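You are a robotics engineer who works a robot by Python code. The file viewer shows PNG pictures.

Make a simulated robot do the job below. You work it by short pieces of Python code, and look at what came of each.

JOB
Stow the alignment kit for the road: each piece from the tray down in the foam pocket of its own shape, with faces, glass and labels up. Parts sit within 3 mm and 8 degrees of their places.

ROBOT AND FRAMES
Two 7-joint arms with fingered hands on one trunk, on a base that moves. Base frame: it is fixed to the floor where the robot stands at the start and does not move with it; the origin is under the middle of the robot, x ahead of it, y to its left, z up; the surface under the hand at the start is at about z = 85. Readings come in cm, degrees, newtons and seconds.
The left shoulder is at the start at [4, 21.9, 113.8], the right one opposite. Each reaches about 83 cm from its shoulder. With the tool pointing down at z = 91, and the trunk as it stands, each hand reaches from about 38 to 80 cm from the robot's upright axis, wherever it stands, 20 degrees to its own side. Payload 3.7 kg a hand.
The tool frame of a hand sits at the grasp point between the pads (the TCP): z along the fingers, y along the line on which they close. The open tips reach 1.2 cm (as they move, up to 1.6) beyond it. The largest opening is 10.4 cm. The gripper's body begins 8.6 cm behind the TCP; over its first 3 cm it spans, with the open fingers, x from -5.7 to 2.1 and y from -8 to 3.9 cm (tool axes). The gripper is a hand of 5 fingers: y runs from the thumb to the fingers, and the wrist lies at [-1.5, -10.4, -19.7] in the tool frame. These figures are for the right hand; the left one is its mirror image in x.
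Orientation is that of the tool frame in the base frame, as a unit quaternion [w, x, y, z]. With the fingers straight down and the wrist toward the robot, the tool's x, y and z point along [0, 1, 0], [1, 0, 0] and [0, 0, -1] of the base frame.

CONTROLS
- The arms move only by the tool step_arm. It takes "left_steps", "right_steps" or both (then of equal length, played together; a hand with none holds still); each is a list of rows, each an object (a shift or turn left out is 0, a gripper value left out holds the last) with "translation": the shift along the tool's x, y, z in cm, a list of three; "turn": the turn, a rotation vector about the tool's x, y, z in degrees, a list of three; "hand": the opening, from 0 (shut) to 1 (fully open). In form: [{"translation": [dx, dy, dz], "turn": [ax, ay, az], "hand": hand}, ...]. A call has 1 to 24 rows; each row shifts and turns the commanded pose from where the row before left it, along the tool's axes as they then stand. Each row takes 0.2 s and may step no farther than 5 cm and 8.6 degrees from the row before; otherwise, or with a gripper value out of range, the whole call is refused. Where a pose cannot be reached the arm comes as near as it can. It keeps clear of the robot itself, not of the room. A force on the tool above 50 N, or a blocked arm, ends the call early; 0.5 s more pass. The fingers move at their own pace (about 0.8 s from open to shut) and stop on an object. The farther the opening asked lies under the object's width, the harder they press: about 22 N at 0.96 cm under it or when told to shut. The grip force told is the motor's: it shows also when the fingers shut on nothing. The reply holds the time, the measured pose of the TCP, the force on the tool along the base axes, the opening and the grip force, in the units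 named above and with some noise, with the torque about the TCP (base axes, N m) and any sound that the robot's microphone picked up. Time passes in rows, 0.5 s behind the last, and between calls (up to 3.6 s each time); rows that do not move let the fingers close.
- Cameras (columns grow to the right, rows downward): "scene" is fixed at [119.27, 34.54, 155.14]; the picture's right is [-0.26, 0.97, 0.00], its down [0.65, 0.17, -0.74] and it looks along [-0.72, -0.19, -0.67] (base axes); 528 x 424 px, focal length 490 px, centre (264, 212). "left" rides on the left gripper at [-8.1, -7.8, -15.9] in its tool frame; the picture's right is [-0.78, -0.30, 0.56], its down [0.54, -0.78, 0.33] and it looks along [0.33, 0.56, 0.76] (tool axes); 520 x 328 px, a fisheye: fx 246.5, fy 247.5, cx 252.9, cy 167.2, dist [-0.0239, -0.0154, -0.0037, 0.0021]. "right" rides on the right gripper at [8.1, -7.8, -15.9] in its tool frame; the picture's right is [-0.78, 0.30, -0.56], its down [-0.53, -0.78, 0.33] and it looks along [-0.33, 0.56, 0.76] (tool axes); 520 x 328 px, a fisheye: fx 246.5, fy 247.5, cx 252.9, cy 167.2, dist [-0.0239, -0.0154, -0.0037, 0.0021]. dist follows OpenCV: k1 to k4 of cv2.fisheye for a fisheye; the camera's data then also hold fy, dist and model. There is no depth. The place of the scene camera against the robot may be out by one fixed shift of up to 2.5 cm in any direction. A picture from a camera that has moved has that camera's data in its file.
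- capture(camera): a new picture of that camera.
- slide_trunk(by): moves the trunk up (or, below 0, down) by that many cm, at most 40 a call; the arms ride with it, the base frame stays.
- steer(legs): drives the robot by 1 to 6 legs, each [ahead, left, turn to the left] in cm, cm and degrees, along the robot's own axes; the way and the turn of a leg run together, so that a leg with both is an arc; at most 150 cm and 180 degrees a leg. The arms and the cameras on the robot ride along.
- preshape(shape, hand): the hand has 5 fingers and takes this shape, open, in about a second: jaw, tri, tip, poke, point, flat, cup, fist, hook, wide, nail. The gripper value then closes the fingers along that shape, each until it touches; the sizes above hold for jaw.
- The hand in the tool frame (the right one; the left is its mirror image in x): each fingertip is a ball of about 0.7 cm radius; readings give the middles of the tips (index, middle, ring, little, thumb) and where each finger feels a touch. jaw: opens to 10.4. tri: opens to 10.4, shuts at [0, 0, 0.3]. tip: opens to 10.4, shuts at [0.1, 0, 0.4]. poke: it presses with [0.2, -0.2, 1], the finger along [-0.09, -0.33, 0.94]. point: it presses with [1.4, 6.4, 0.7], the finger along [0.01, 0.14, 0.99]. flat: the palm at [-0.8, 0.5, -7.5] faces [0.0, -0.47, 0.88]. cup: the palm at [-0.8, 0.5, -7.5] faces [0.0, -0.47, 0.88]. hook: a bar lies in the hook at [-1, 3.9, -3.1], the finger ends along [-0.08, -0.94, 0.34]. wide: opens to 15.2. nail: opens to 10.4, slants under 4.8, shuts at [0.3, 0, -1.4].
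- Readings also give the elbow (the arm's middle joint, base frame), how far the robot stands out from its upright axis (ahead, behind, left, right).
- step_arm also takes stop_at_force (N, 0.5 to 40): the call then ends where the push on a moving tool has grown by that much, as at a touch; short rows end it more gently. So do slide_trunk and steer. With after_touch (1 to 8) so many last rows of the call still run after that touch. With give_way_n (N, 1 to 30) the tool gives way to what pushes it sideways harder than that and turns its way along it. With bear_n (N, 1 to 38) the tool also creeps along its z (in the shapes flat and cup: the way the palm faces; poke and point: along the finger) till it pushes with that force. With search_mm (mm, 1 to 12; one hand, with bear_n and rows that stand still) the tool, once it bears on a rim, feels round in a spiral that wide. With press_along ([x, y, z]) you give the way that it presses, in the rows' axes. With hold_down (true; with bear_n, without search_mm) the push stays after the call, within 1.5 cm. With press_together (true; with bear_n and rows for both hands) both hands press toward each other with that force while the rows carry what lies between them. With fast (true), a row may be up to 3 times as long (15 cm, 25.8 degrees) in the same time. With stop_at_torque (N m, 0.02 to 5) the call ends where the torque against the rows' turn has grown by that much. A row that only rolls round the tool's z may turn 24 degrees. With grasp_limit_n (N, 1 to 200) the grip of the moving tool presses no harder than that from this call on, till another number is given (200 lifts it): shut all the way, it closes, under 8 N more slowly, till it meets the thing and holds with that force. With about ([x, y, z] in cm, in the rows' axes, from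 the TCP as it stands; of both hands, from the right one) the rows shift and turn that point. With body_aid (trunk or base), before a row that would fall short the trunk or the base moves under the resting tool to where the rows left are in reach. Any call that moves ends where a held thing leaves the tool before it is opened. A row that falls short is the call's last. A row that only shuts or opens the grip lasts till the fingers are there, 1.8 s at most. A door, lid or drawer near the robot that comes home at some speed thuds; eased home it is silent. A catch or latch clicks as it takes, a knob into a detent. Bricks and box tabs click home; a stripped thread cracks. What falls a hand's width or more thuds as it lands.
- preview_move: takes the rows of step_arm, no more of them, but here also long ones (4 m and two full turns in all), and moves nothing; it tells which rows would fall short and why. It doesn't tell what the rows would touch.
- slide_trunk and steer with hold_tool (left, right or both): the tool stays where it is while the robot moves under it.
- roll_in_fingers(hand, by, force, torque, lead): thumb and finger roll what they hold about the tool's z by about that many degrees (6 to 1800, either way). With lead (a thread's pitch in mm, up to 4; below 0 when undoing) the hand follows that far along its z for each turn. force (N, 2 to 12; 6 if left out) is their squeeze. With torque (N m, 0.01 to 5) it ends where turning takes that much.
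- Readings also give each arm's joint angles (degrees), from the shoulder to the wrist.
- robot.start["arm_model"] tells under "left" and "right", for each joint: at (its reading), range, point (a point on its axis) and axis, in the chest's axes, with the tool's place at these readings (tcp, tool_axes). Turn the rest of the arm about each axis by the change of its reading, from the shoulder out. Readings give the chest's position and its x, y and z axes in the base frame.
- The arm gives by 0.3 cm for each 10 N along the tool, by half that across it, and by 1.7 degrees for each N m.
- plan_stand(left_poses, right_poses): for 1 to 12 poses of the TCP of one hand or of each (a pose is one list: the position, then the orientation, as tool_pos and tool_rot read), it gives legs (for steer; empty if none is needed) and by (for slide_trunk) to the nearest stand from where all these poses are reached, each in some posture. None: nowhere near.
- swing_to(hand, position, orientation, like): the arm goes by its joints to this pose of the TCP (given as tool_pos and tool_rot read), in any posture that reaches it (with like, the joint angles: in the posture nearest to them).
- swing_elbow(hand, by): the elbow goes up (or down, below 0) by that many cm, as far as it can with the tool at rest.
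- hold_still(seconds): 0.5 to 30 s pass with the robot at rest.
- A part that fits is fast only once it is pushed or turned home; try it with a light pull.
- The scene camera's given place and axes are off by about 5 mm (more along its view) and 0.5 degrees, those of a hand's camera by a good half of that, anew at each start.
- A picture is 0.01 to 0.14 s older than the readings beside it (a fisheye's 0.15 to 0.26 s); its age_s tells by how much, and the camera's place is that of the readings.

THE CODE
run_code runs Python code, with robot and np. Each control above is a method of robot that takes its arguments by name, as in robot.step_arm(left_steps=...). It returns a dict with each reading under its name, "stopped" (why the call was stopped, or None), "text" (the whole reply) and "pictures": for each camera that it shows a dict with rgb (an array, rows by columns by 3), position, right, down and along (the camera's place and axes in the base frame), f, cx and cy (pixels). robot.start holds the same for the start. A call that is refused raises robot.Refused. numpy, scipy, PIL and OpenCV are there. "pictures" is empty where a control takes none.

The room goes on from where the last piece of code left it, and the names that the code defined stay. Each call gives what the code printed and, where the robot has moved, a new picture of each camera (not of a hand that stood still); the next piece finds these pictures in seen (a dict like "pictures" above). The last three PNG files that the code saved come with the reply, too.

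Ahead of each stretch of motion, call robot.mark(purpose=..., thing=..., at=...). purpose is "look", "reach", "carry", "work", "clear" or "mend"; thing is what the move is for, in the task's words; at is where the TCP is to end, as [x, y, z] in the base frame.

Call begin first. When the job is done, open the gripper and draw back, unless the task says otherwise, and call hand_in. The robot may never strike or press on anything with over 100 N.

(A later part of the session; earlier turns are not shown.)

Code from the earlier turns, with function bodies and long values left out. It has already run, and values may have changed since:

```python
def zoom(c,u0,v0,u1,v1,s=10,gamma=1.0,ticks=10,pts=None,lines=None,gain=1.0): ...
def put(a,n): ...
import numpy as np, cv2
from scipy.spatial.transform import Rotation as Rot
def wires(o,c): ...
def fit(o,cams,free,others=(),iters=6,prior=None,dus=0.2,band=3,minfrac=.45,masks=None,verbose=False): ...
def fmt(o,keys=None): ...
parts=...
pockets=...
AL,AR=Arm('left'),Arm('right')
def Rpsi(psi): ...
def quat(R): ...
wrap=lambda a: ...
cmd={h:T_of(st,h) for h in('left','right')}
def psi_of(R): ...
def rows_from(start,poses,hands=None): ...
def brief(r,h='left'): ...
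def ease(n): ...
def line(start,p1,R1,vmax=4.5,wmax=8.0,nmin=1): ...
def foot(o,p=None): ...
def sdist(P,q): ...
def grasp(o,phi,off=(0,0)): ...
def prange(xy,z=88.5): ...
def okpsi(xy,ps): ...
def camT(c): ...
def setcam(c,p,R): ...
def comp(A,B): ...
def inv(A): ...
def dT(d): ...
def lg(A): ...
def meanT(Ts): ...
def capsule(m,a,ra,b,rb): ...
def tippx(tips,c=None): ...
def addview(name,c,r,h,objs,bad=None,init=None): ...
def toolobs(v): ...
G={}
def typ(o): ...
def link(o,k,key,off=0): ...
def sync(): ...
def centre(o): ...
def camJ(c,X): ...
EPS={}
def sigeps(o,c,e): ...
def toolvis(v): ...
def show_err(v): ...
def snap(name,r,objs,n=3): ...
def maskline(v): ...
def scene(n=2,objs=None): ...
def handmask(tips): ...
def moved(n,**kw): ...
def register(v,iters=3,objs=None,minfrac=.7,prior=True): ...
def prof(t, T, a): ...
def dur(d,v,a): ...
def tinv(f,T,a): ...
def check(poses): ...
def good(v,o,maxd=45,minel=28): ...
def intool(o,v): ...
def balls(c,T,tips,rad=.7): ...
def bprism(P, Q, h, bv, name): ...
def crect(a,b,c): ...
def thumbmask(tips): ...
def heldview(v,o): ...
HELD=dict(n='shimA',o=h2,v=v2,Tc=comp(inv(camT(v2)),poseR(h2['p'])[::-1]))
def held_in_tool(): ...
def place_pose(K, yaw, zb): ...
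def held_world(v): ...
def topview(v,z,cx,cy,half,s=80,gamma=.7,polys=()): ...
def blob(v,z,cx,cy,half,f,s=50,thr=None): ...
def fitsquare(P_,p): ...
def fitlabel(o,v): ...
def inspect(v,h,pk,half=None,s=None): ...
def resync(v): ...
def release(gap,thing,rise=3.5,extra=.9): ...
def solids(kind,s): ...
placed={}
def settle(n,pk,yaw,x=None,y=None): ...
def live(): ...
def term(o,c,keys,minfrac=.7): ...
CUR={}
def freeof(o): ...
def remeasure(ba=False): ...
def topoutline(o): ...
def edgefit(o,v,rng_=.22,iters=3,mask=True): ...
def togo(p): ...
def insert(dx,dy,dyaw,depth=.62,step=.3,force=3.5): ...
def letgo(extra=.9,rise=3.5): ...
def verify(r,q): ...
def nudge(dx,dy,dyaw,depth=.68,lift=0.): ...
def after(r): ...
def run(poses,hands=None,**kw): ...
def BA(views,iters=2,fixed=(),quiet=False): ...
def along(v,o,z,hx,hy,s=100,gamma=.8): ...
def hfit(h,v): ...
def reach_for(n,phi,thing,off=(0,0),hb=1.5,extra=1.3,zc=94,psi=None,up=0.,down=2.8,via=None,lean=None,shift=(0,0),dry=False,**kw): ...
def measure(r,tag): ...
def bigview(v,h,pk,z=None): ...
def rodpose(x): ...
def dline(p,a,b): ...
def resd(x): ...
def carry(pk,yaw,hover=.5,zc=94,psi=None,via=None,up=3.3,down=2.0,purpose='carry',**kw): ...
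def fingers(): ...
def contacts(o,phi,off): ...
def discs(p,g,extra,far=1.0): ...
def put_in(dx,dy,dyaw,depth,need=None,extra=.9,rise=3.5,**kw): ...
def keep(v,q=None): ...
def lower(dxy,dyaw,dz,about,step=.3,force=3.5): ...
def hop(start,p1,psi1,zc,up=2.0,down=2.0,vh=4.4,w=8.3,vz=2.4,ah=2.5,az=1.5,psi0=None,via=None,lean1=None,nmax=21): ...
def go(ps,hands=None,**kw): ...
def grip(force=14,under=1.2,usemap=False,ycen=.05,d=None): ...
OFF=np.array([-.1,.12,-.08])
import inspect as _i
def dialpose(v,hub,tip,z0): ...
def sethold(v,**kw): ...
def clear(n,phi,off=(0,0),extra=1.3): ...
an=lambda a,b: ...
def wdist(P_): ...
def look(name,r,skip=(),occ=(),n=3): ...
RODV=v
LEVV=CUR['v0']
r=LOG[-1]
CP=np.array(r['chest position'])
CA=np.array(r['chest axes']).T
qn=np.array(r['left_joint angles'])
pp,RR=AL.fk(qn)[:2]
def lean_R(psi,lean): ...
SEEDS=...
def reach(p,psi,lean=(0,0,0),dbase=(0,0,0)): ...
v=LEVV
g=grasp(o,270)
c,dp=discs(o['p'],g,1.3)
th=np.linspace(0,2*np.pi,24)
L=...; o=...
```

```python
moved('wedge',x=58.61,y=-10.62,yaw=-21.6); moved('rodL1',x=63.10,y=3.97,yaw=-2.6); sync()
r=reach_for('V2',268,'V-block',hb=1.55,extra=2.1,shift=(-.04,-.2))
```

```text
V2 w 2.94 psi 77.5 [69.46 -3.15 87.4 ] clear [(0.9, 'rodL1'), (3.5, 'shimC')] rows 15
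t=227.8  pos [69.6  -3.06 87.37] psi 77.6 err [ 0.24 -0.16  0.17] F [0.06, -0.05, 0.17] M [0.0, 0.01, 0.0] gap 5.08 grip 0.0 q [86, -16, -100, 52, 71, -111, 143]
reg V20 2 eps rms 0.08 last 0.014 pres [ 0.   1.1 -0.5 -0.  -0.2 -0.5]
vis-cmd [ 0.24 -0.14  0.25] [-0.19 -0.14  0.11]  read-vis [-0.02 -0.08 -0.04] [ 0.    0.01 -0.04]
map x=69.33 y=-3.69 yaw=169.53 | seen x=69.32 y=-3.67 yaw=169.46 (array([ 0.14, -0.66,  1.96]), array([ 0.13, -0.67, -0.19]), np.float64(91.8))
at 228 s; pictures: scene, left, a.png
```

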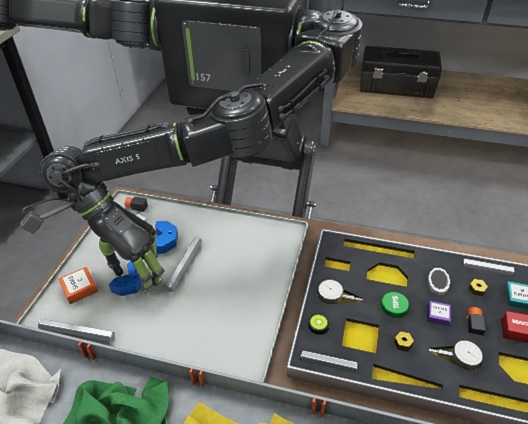

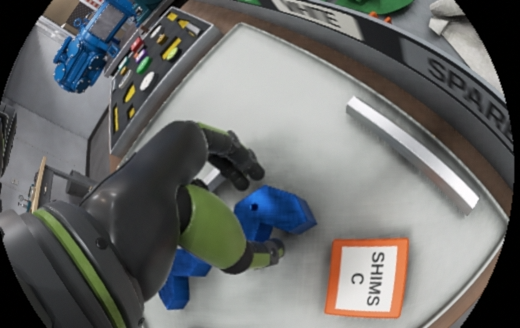

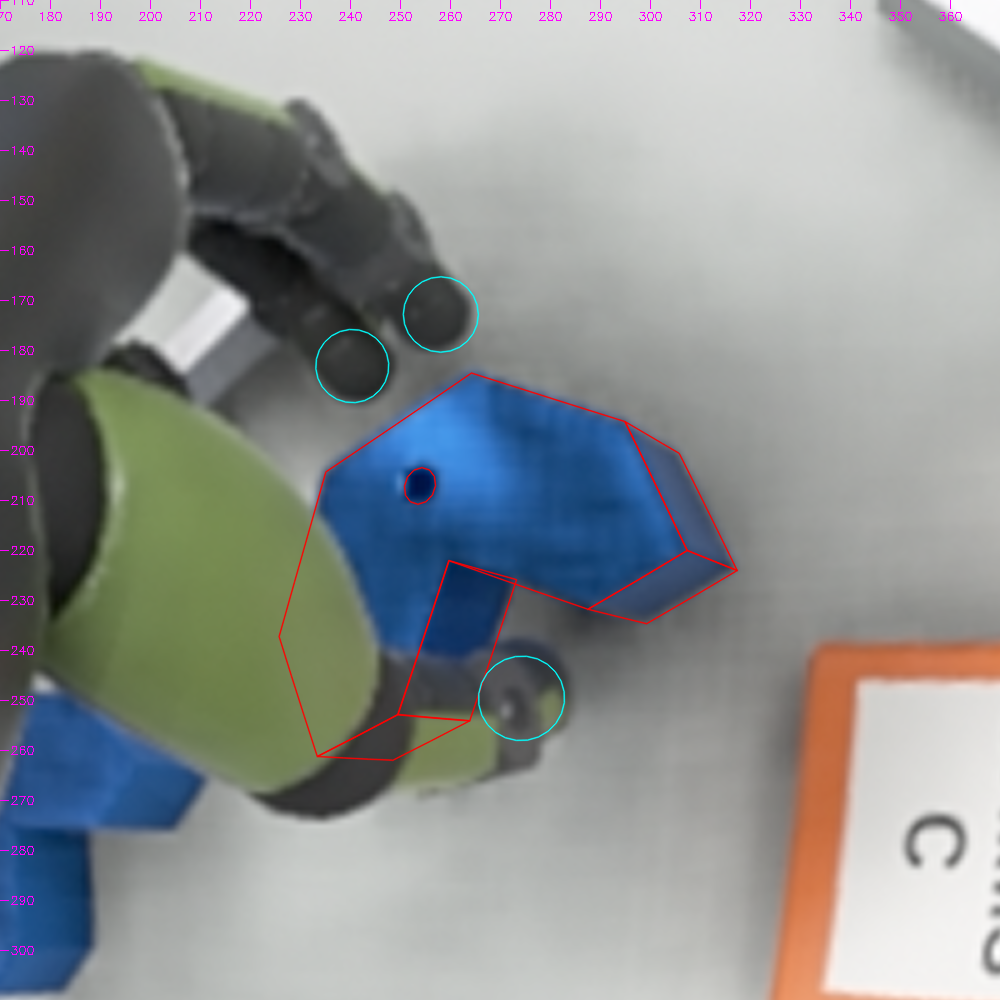

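```python
V20=CUR['v0']
ok=grip(force=16,under=1.3,d=(-.12,.05,0)); print(ok)
v=CUR['v1']; put(zoom(v,200,150,340,290,7,gamma=.7,lines=wires(HELD['o'],v)),'b.png')
```

```text
t=229.6  pos [69.36 -2.87 87.44] psi 77.6 err [ 0.12 -0.02  0.24] F [0.37, -0.05, 0.03] M [-0.01, -0.04, 0.01] gap 2.24 grip 15.6 q [86, -15, -100, 52, 71, -111, 143]
    tips [[-0.9, 1.91, 0.37], [0.78, 1.74, 0.36], [-0.07, -1.96, 0.35]] touch [[-0.86, 1.38, 0.43], [0.84, 1.42, 0.49], None, None, [-0.15, -1.64, 0.34]]
reg V21 2 eps rms 0.10 last 0.016 pres [-0.4 -0.7  0.5 -0.1  0.1 -0.4]
gripped x=69.35 y=-3.70 yaw=168.90 (array([-0.02, -0.69,  1.94]), array([-0.03, -0.69, -0.22]), np.float64(91.3))
   edges say {'x': 0.04, 'y': 0.01, 'yaw': 0.39} n 97 med 0.014 grow -0.01
True
at 230 s; pictures: scene, left, b.png
```

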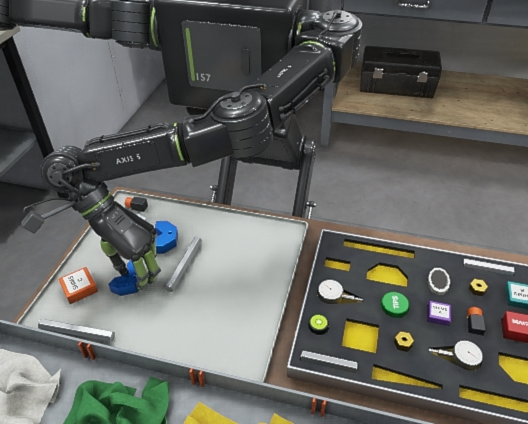

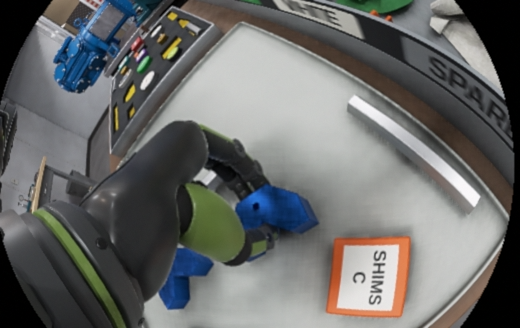

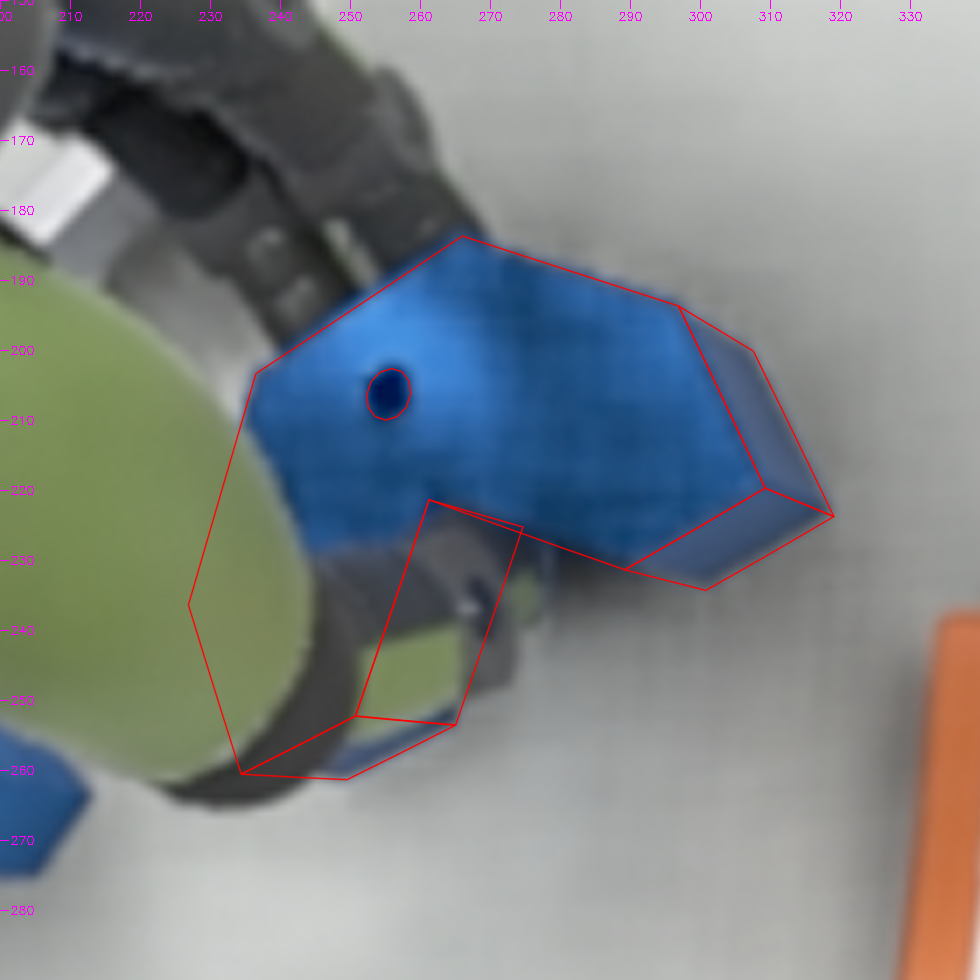

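```python
OFF[:]=(0.0,-.05,0.0)
r=carry('V_f',G['foamyaw']+90,hover=.5,down=2.4)
```

```text
carry to [71.96 62.3  90.32] psi -0.8 rows 24
t=235.3  pos [72.02 62.27 90.36] psi -0.9 err [ 0.06 -0.08  0.04] F [0.08, -0.1, -1.05] M [0.04, 0.0, -0.02] gap 2.38 grip 16.6 q [93, 72, -106, 56, 114, -46, -26]
    tips [[-0.9, 1.91, 0.37], [0.78, 1.74, 0.36], [-0.26, -1.97, 0.29]] touch [[-1.0, 1.42, 0.41], [0.86, 1.4, 0.47], None, None, [-0.18, -1.61, 0.27]]
reg V22 6 eps rms 0.26 last 0.019 pres [ 1.9 -0.6 -1.   0.6  1.  -2.3]
vis-cmd [-0.03  0.11  0.09] [-0.03 -0.26  0.14]  read-vis [ 0.05 -0.17 -0.08] [-0.08 -0.05 -0.22]
to go: as gripped dx 0.02 dy -0.15 dyaw -0.1 | fit dx 0.09 dy 0.00 dyaw -2.0 | edges dx 0.07 dy -0.07 dyaw -0.9 n 99 med 0.009 grow -0.03 | above foam 0.58
at 235 s; pictures: scene, left, c.png, a.png
```

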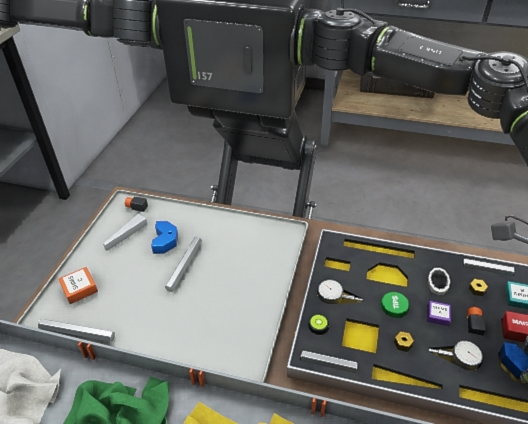

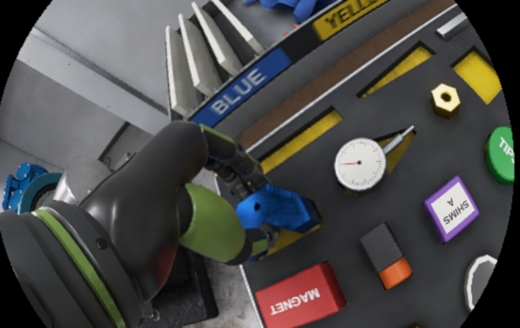

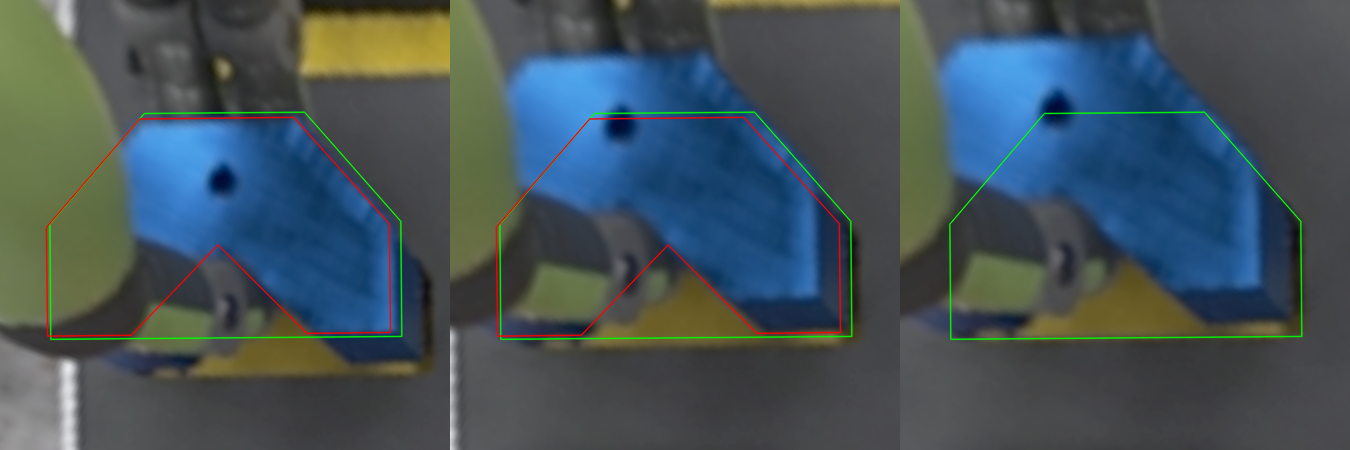

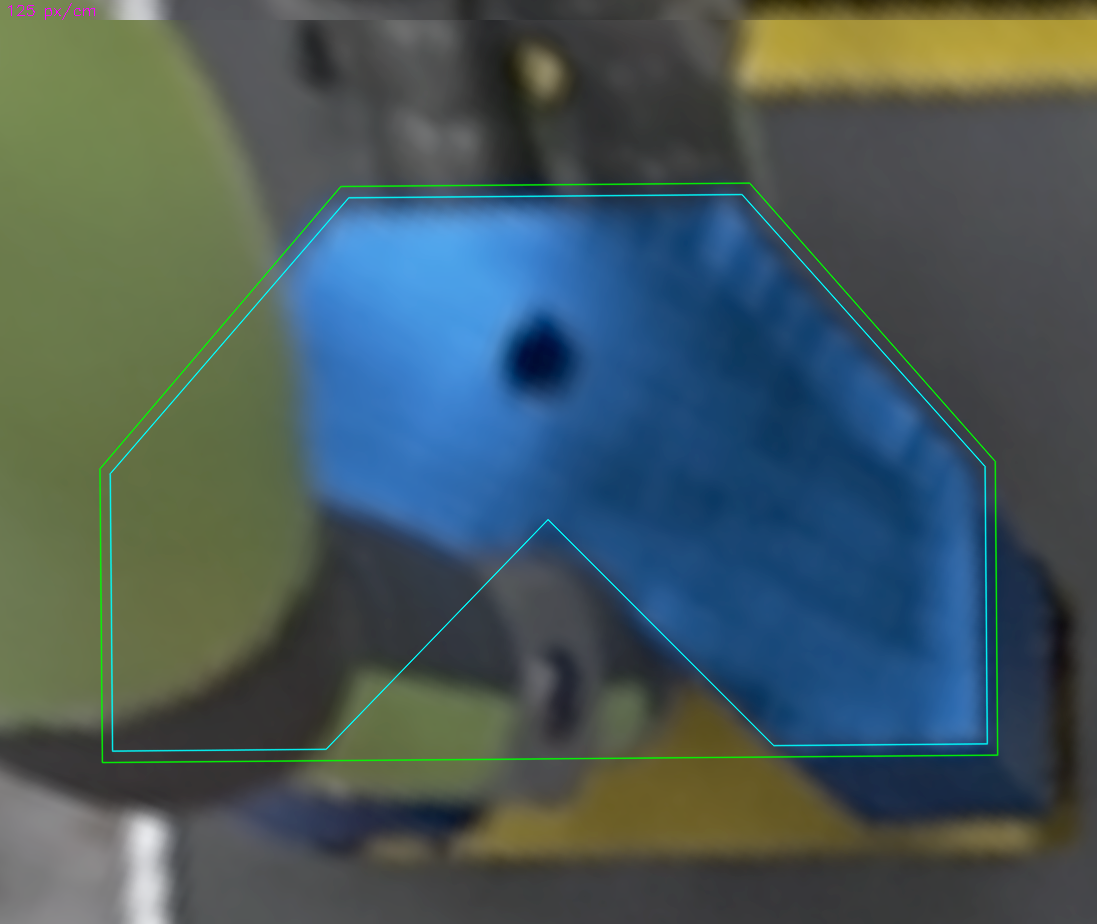

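```python
v=CUR['v2']; h=CUR['h2']; pk=pockets['V_f']
for n in v['used']: print(n,np.round(EPS[(n,v['name'])],2))
A=topview(v,h['p']['z'],70.2,61.5,3.3,140,gamma=.6,polys=[(foot(h),(255,0,0))])[250:750]
B=topview(v,G['ZF'],70.2,61.5,3.3,140,gamma=.6,polys=[(foot(pk),(0,255,0))])[250:750]
put(np.vstack([A,B]),'a.png')
```

```text
pk_rodL_f [ 0.26 -0.15]
pk_shimC [ 0.07 -0.14]
pk_wedge [-0.07  0.05]
in_shimA [-0.12  0.02]
in_nut2 [ 0.06 -0.43]
in_tips [-0.12  0.68]
at 235 s; pictures: a.png
```

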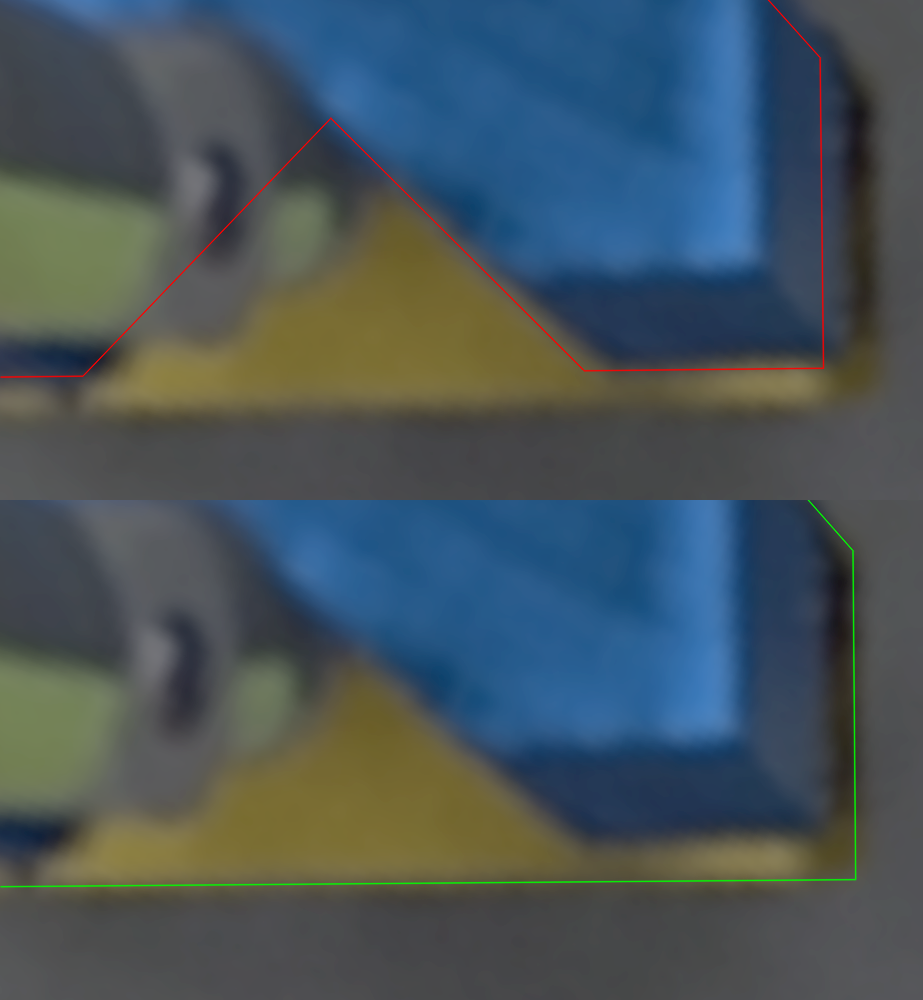

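```python
r=put_in(.04,-.05,-1.0,.62,extra=1.1)
```

```text
t=237.0 STOP stopped in row 6 (left hand): the force on the tool changed by as much pos [71.88 62.25 89.63] psi -1.6 err [-0.11 -0.04  0.51] F [0.6, 1.4, -0.5] M [0.01, -0.04, 0.02] gap 2.35 grip 16.1 q [92, 72, -105, 55, 115, -45, -28]
    tips [[-0.96, 1.84, 0.4], [0.78, 1.74, 0.36], [-0.05, -2.09, 0.32]] touch [[-0.93, 1.43, 0.31], [0.9, 1.42, 0.38], None, None, [-0.07, -1.61, 0.18]]
reg V23 6 eps rms 0.38 last 0.032 pres [ 0.3  0.6 -0.4  0.7 -0.  -0.6]
vis-cmd [0.02 0.03 0.5 ] [-0.23 -0.16  0.25]  read-vis [-0.05 -0.02 -0.03] [-0.01 -0.03 -0.05]
depth in pocket 0.20 | edges: dx -0.02 dy -0.04 dyaw 1.0 n 100 med 0.013 grow -0.03
NOT RELEASED
at 237 s; pictures: scene, left, c.png
```

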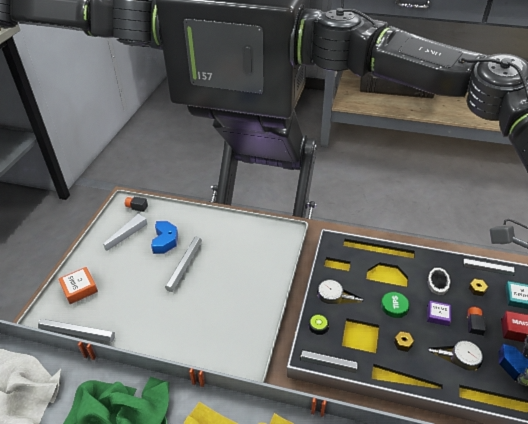

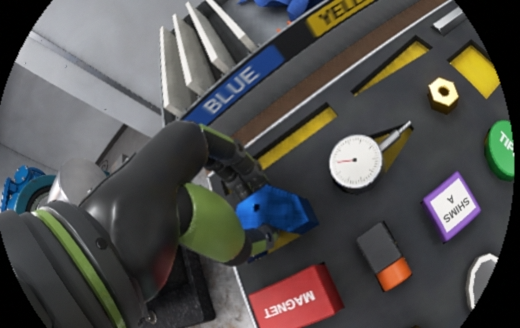

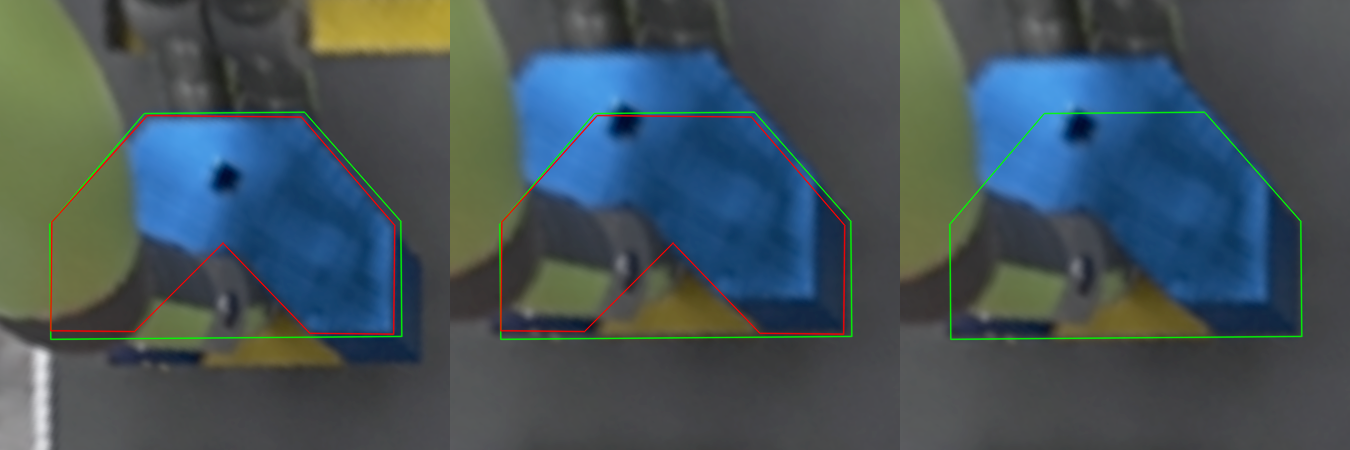

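```python
v=CUR['v3']; h=CUR['h3']; pk=pockets['V_f']
A=topview(v,G['ZF'],71,62.3,4.2,130,gamma=.6)[250:900]
B=topview(v,G['ZF'],71,62.3,4.2,130,gamma=.6,polys=[(foot(pk),(0,255,0))])[600:900]
put(np.vstack([A,B]),'a.png')
A=zoom(CUR['v2'],230,175,330,270,7,gamma=.6); B=zoom(v,230,175,330,270,7,gamma=.6); put(np.hstack([A,B]),'b.png')
s=scene(3); put(zoom(s,485,330,528,395,12,gamma=.7,lines=wires(pk,s)+wires(h,s)),'c.png')
```

```text
at 237 s; pictures: a.png, b.png, c.png
```

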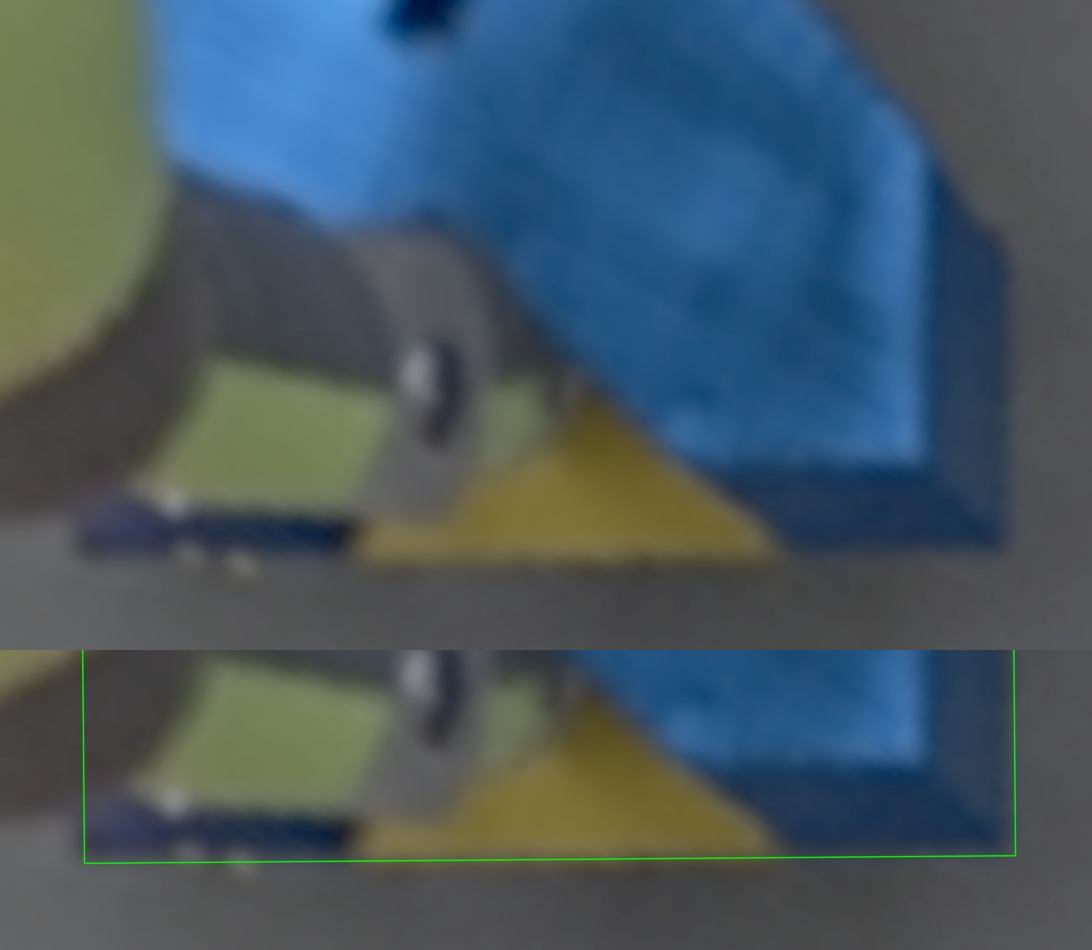

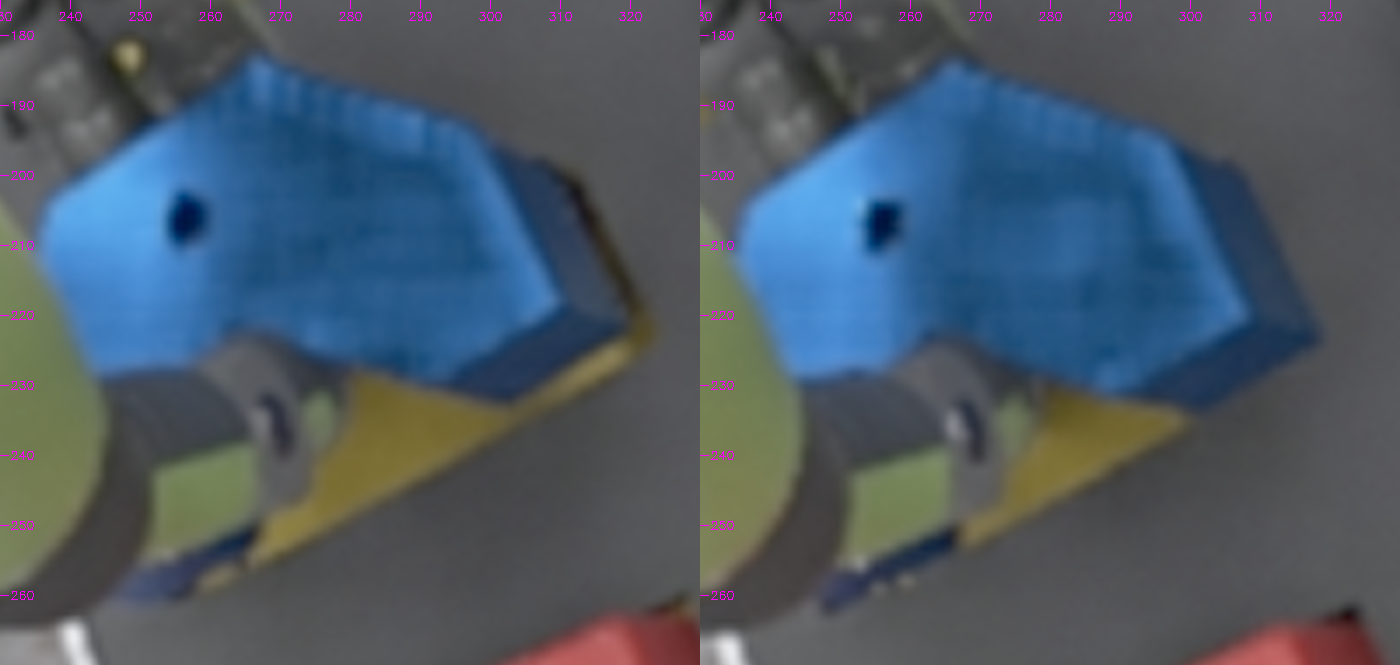

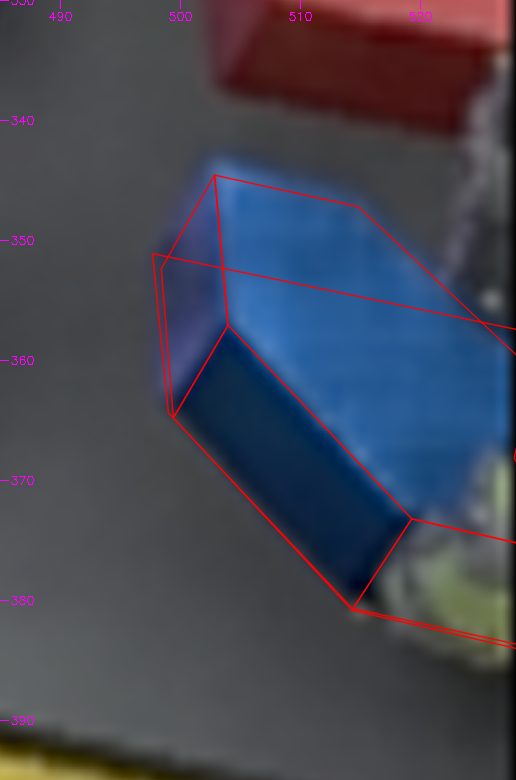

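```python
r=nudge(.02,.05,.7,depth=.62,lift=.08)
```

```text
t=238.1  pos [72.1  62.35 89.22] psi -1.1 err [0.08 0.   0.03] F [0.7, 3.3, 1.4] M [-0.04, 0.05, 0.01] gap 2.34 grip 16.5 q [91, 72, -105, 54, 115, -45, -27]
    tips [[-0.96, 1.84, 0.4], [0.78, 1.74, 0.36], [0.04, -1.97, 0.21]] touch [[-0.92, 1.36, 0.34], [0.74, 1.45, 0.3], None, None, [0.02, -1.62, 0.29]]
reg V23 6 eps rms 0.37 last 0.04 pres [ 0.3  0.1 -2.1  0.6 -0.2 -1. ]
vis-cmd [0.   0.02 0.2 ] [-0.31 -0.26  0.05]  read-vis [-0.01 -0.03 -0.16] [ 0.03 -0.02 -0.08]
depth in pocket 0.44 | edges: dx -0.01 dy -0.23 dyaw -1.3 n 93 med 0.018 grow -0.01
at 238 s; pictures: scene, c.png
```

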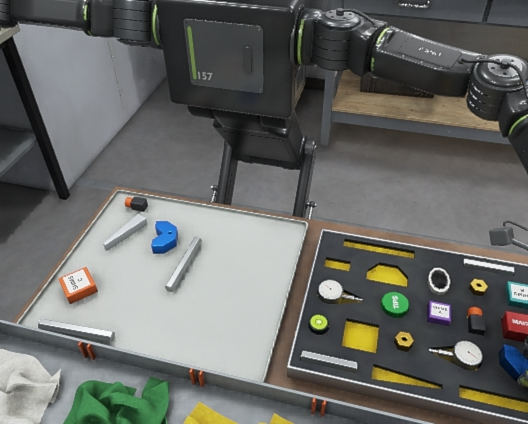

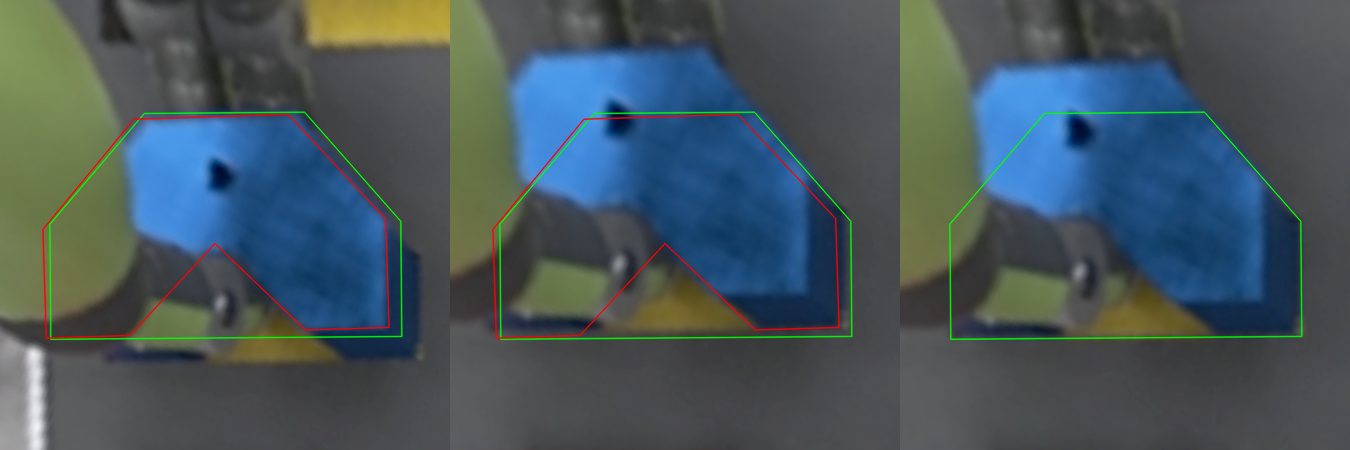

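```python
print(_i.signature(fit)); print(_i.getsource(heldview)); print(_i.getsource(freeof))
v=CUR['v3']; h=held_world(v); pk=pockets['V_f']; h['shadow']=False
print('as gripped',fmt(h,('x','y','z','yaw','rx','ry')))
s=scene(3)
h6=dict(h); h6['p']=dict(h['p'])
for i in range(3): fit(h6,[heldview(v,h6)],['x','y','yaw','rx'],dus=.02,minfrac=.3,iters=4)
print('fit',fmt(h6,('x','y','z','yaw','rx','ry')))
A=zoom(v,230,175,330,270,7,gamma=.6,lines=wires(h,v)); B=zoom(v,230,175,330,270,7,gamma=.6,lines=wires(h6,v)); put(np.hstack([A,B]),'b.png')
put(np.hstack([zoom(s,485,330,528,395,11,gamma=.7,lines=wires(pk,s)),zoom(s,485,330,528,395,11,gamma=.7,lines=wires(h6,s))]),'c.png')
put(topview(v,G['ZF'],71,62.3,4.2,130,gamma=.6,polys=[(foot(pk),(0,255,0))])[200:900],'a.png')
```

```text
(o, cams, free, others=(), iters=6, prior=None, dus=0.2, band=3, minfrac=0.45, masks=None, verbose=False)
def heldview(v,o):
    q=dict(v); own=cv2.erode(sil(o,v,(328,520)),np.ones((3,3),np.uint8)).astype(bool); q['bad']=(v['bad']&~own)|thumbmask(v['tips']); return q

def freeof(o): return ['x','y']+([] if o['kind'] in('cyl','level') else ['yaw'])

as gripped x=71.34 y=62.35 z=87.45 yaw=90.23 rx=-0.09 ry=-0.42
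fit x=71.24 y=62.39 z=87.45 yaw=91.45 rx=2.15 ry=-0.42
at 238 s; pictures: b.png, c.png, a.png
```

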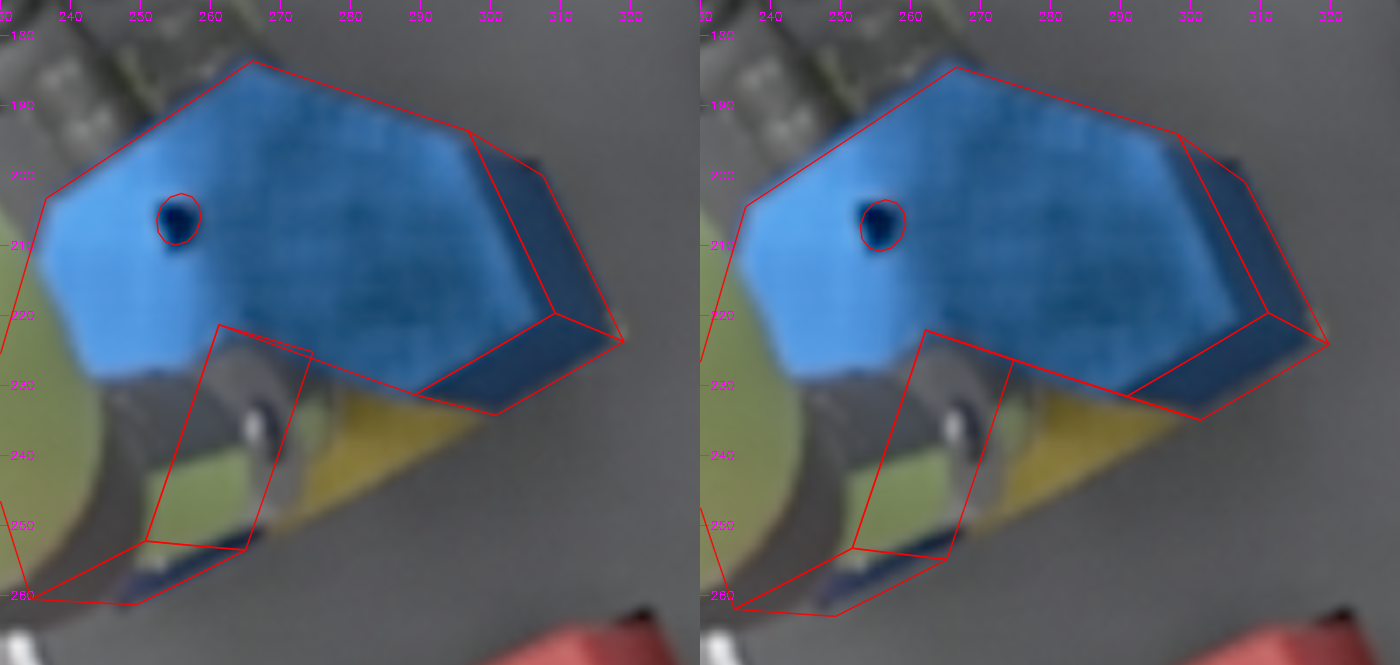

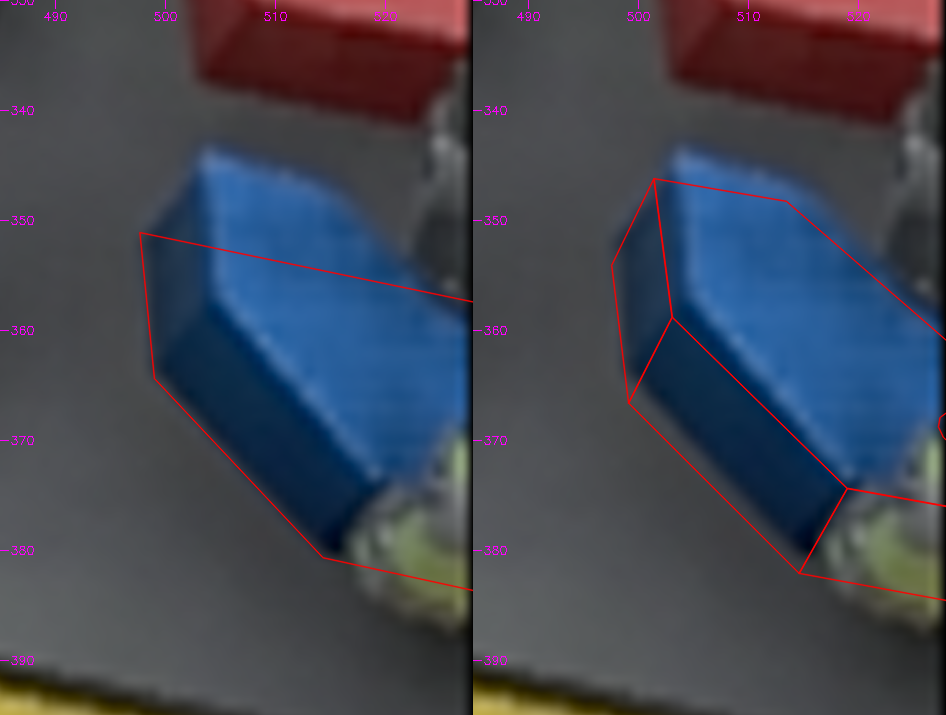

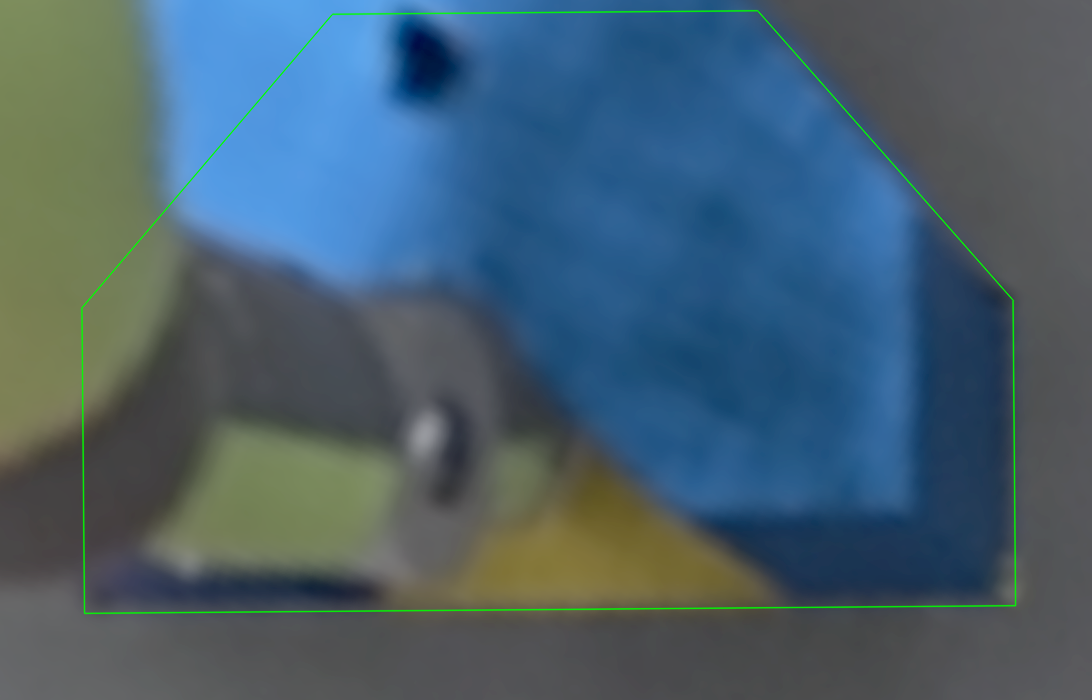

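```python
p0,R0_=cmd['left']; p1=p0+[0,.11,0]
robot.mark(purpose='carry',thing='V-block',at=p1.tolist())
r=run([(p1,R0_)]*4,stop_at_force=4); r=after(r)
v=CUR['v3']; h=held_world(v)
A=zoom(v,230,175,330,270,9,gamma=.6,lines=wires(h,v)); put(A,'b.png')
```

```text
t=239.2  pos [71.95 62.36 89.17] psi -1.1 err [-0.07 -0.1  -0.02] F [0.12, 0.58, -1.03] M [0.01, -0.01, -0.03] gap 2.3 grip 14.8 q [91, 72, -105, 54, 115, -44, -27]
    tips [[-0.96, 1.84, 0.4], [0.91, 1.79, 0.41], [-0.17, -1.93, 0.16]] touch [[-0.95, 1.36, 0.36], [0.82, 1.22, 0.38], None, None, [-0.07, -1.59, 0.28]]
reg V23 6 eps rms 0.40 last 0.04 pres [-0.1  0.3 -0.5  0.6  0.1 -0.4]
vis-cmd [ 0.01 -0.08  0.01] [-0.23 -0.21  0.  ]  read-vis [-0.03  0.01 -0.03] [-0.01 -0.02 -0.02]
depth in pocket 0.62 | edges: dx 0.01 dy 0.00 dyaw -0.3 n 99 med 0.010 grow -0.03
at 239 s; pictures: scene, c.png, b.png
```

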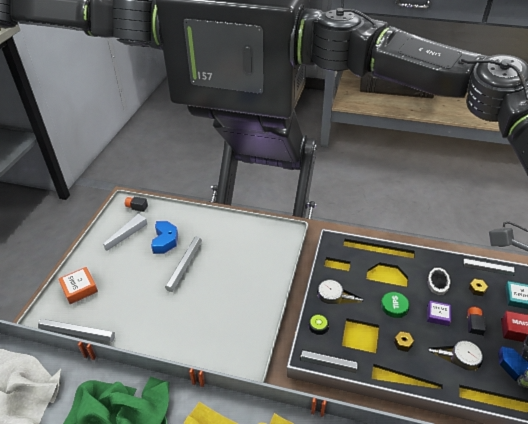

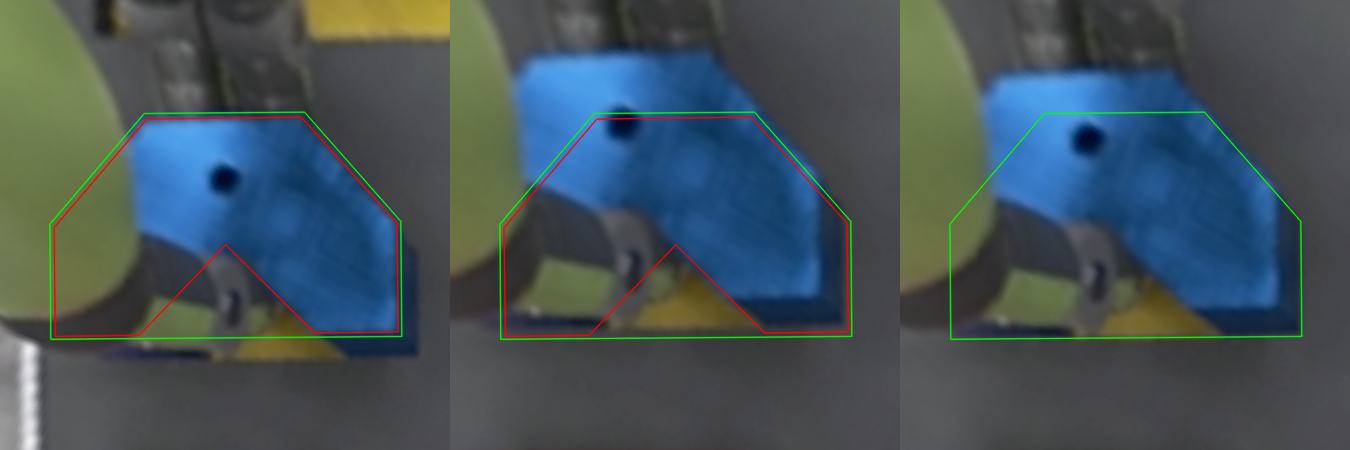

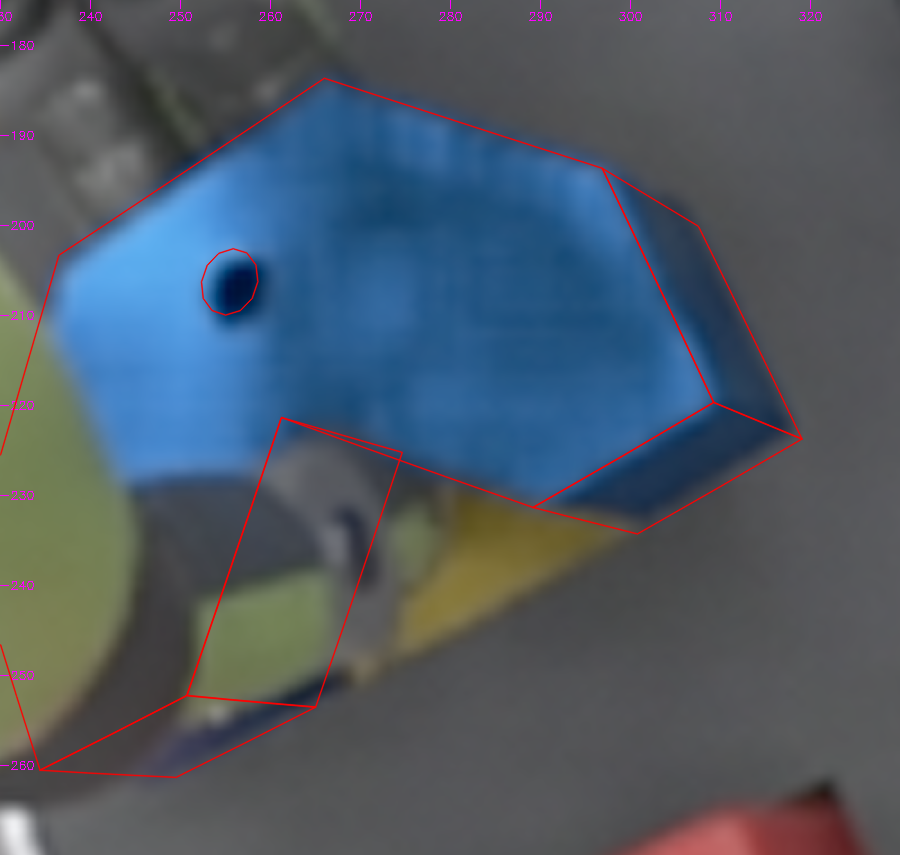

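```python
r=letgo(1.1)
v=CUR['v4']; q=placed['V2']
put(zoom(v,230,175,340,275,9,gamma=.6,lines=wires(q,v)),'a.png')
```

```text
t=241.2  pos [71.97 62.53 92.66] psi -1.1 err [-0.05  0.07 -0.03] F [0.1, 0.2, 0.7] M [-0.03, -0.01, -0.03] gap 4.01 grip 0.0 q [95, 72, -103, 55, 111, -49, -25]
reg in_V24 6 eps rms 0.29 last 0.038 pres [-0.6 -0.1 -0.2  0.6 -0.3 -1.1]
after release: dx 0.04 dy 0.02 dyaw -0.7 n 143 med 0.012 grow -0.02
at 241 s; pictures: scene, left, b.png, a.png
```

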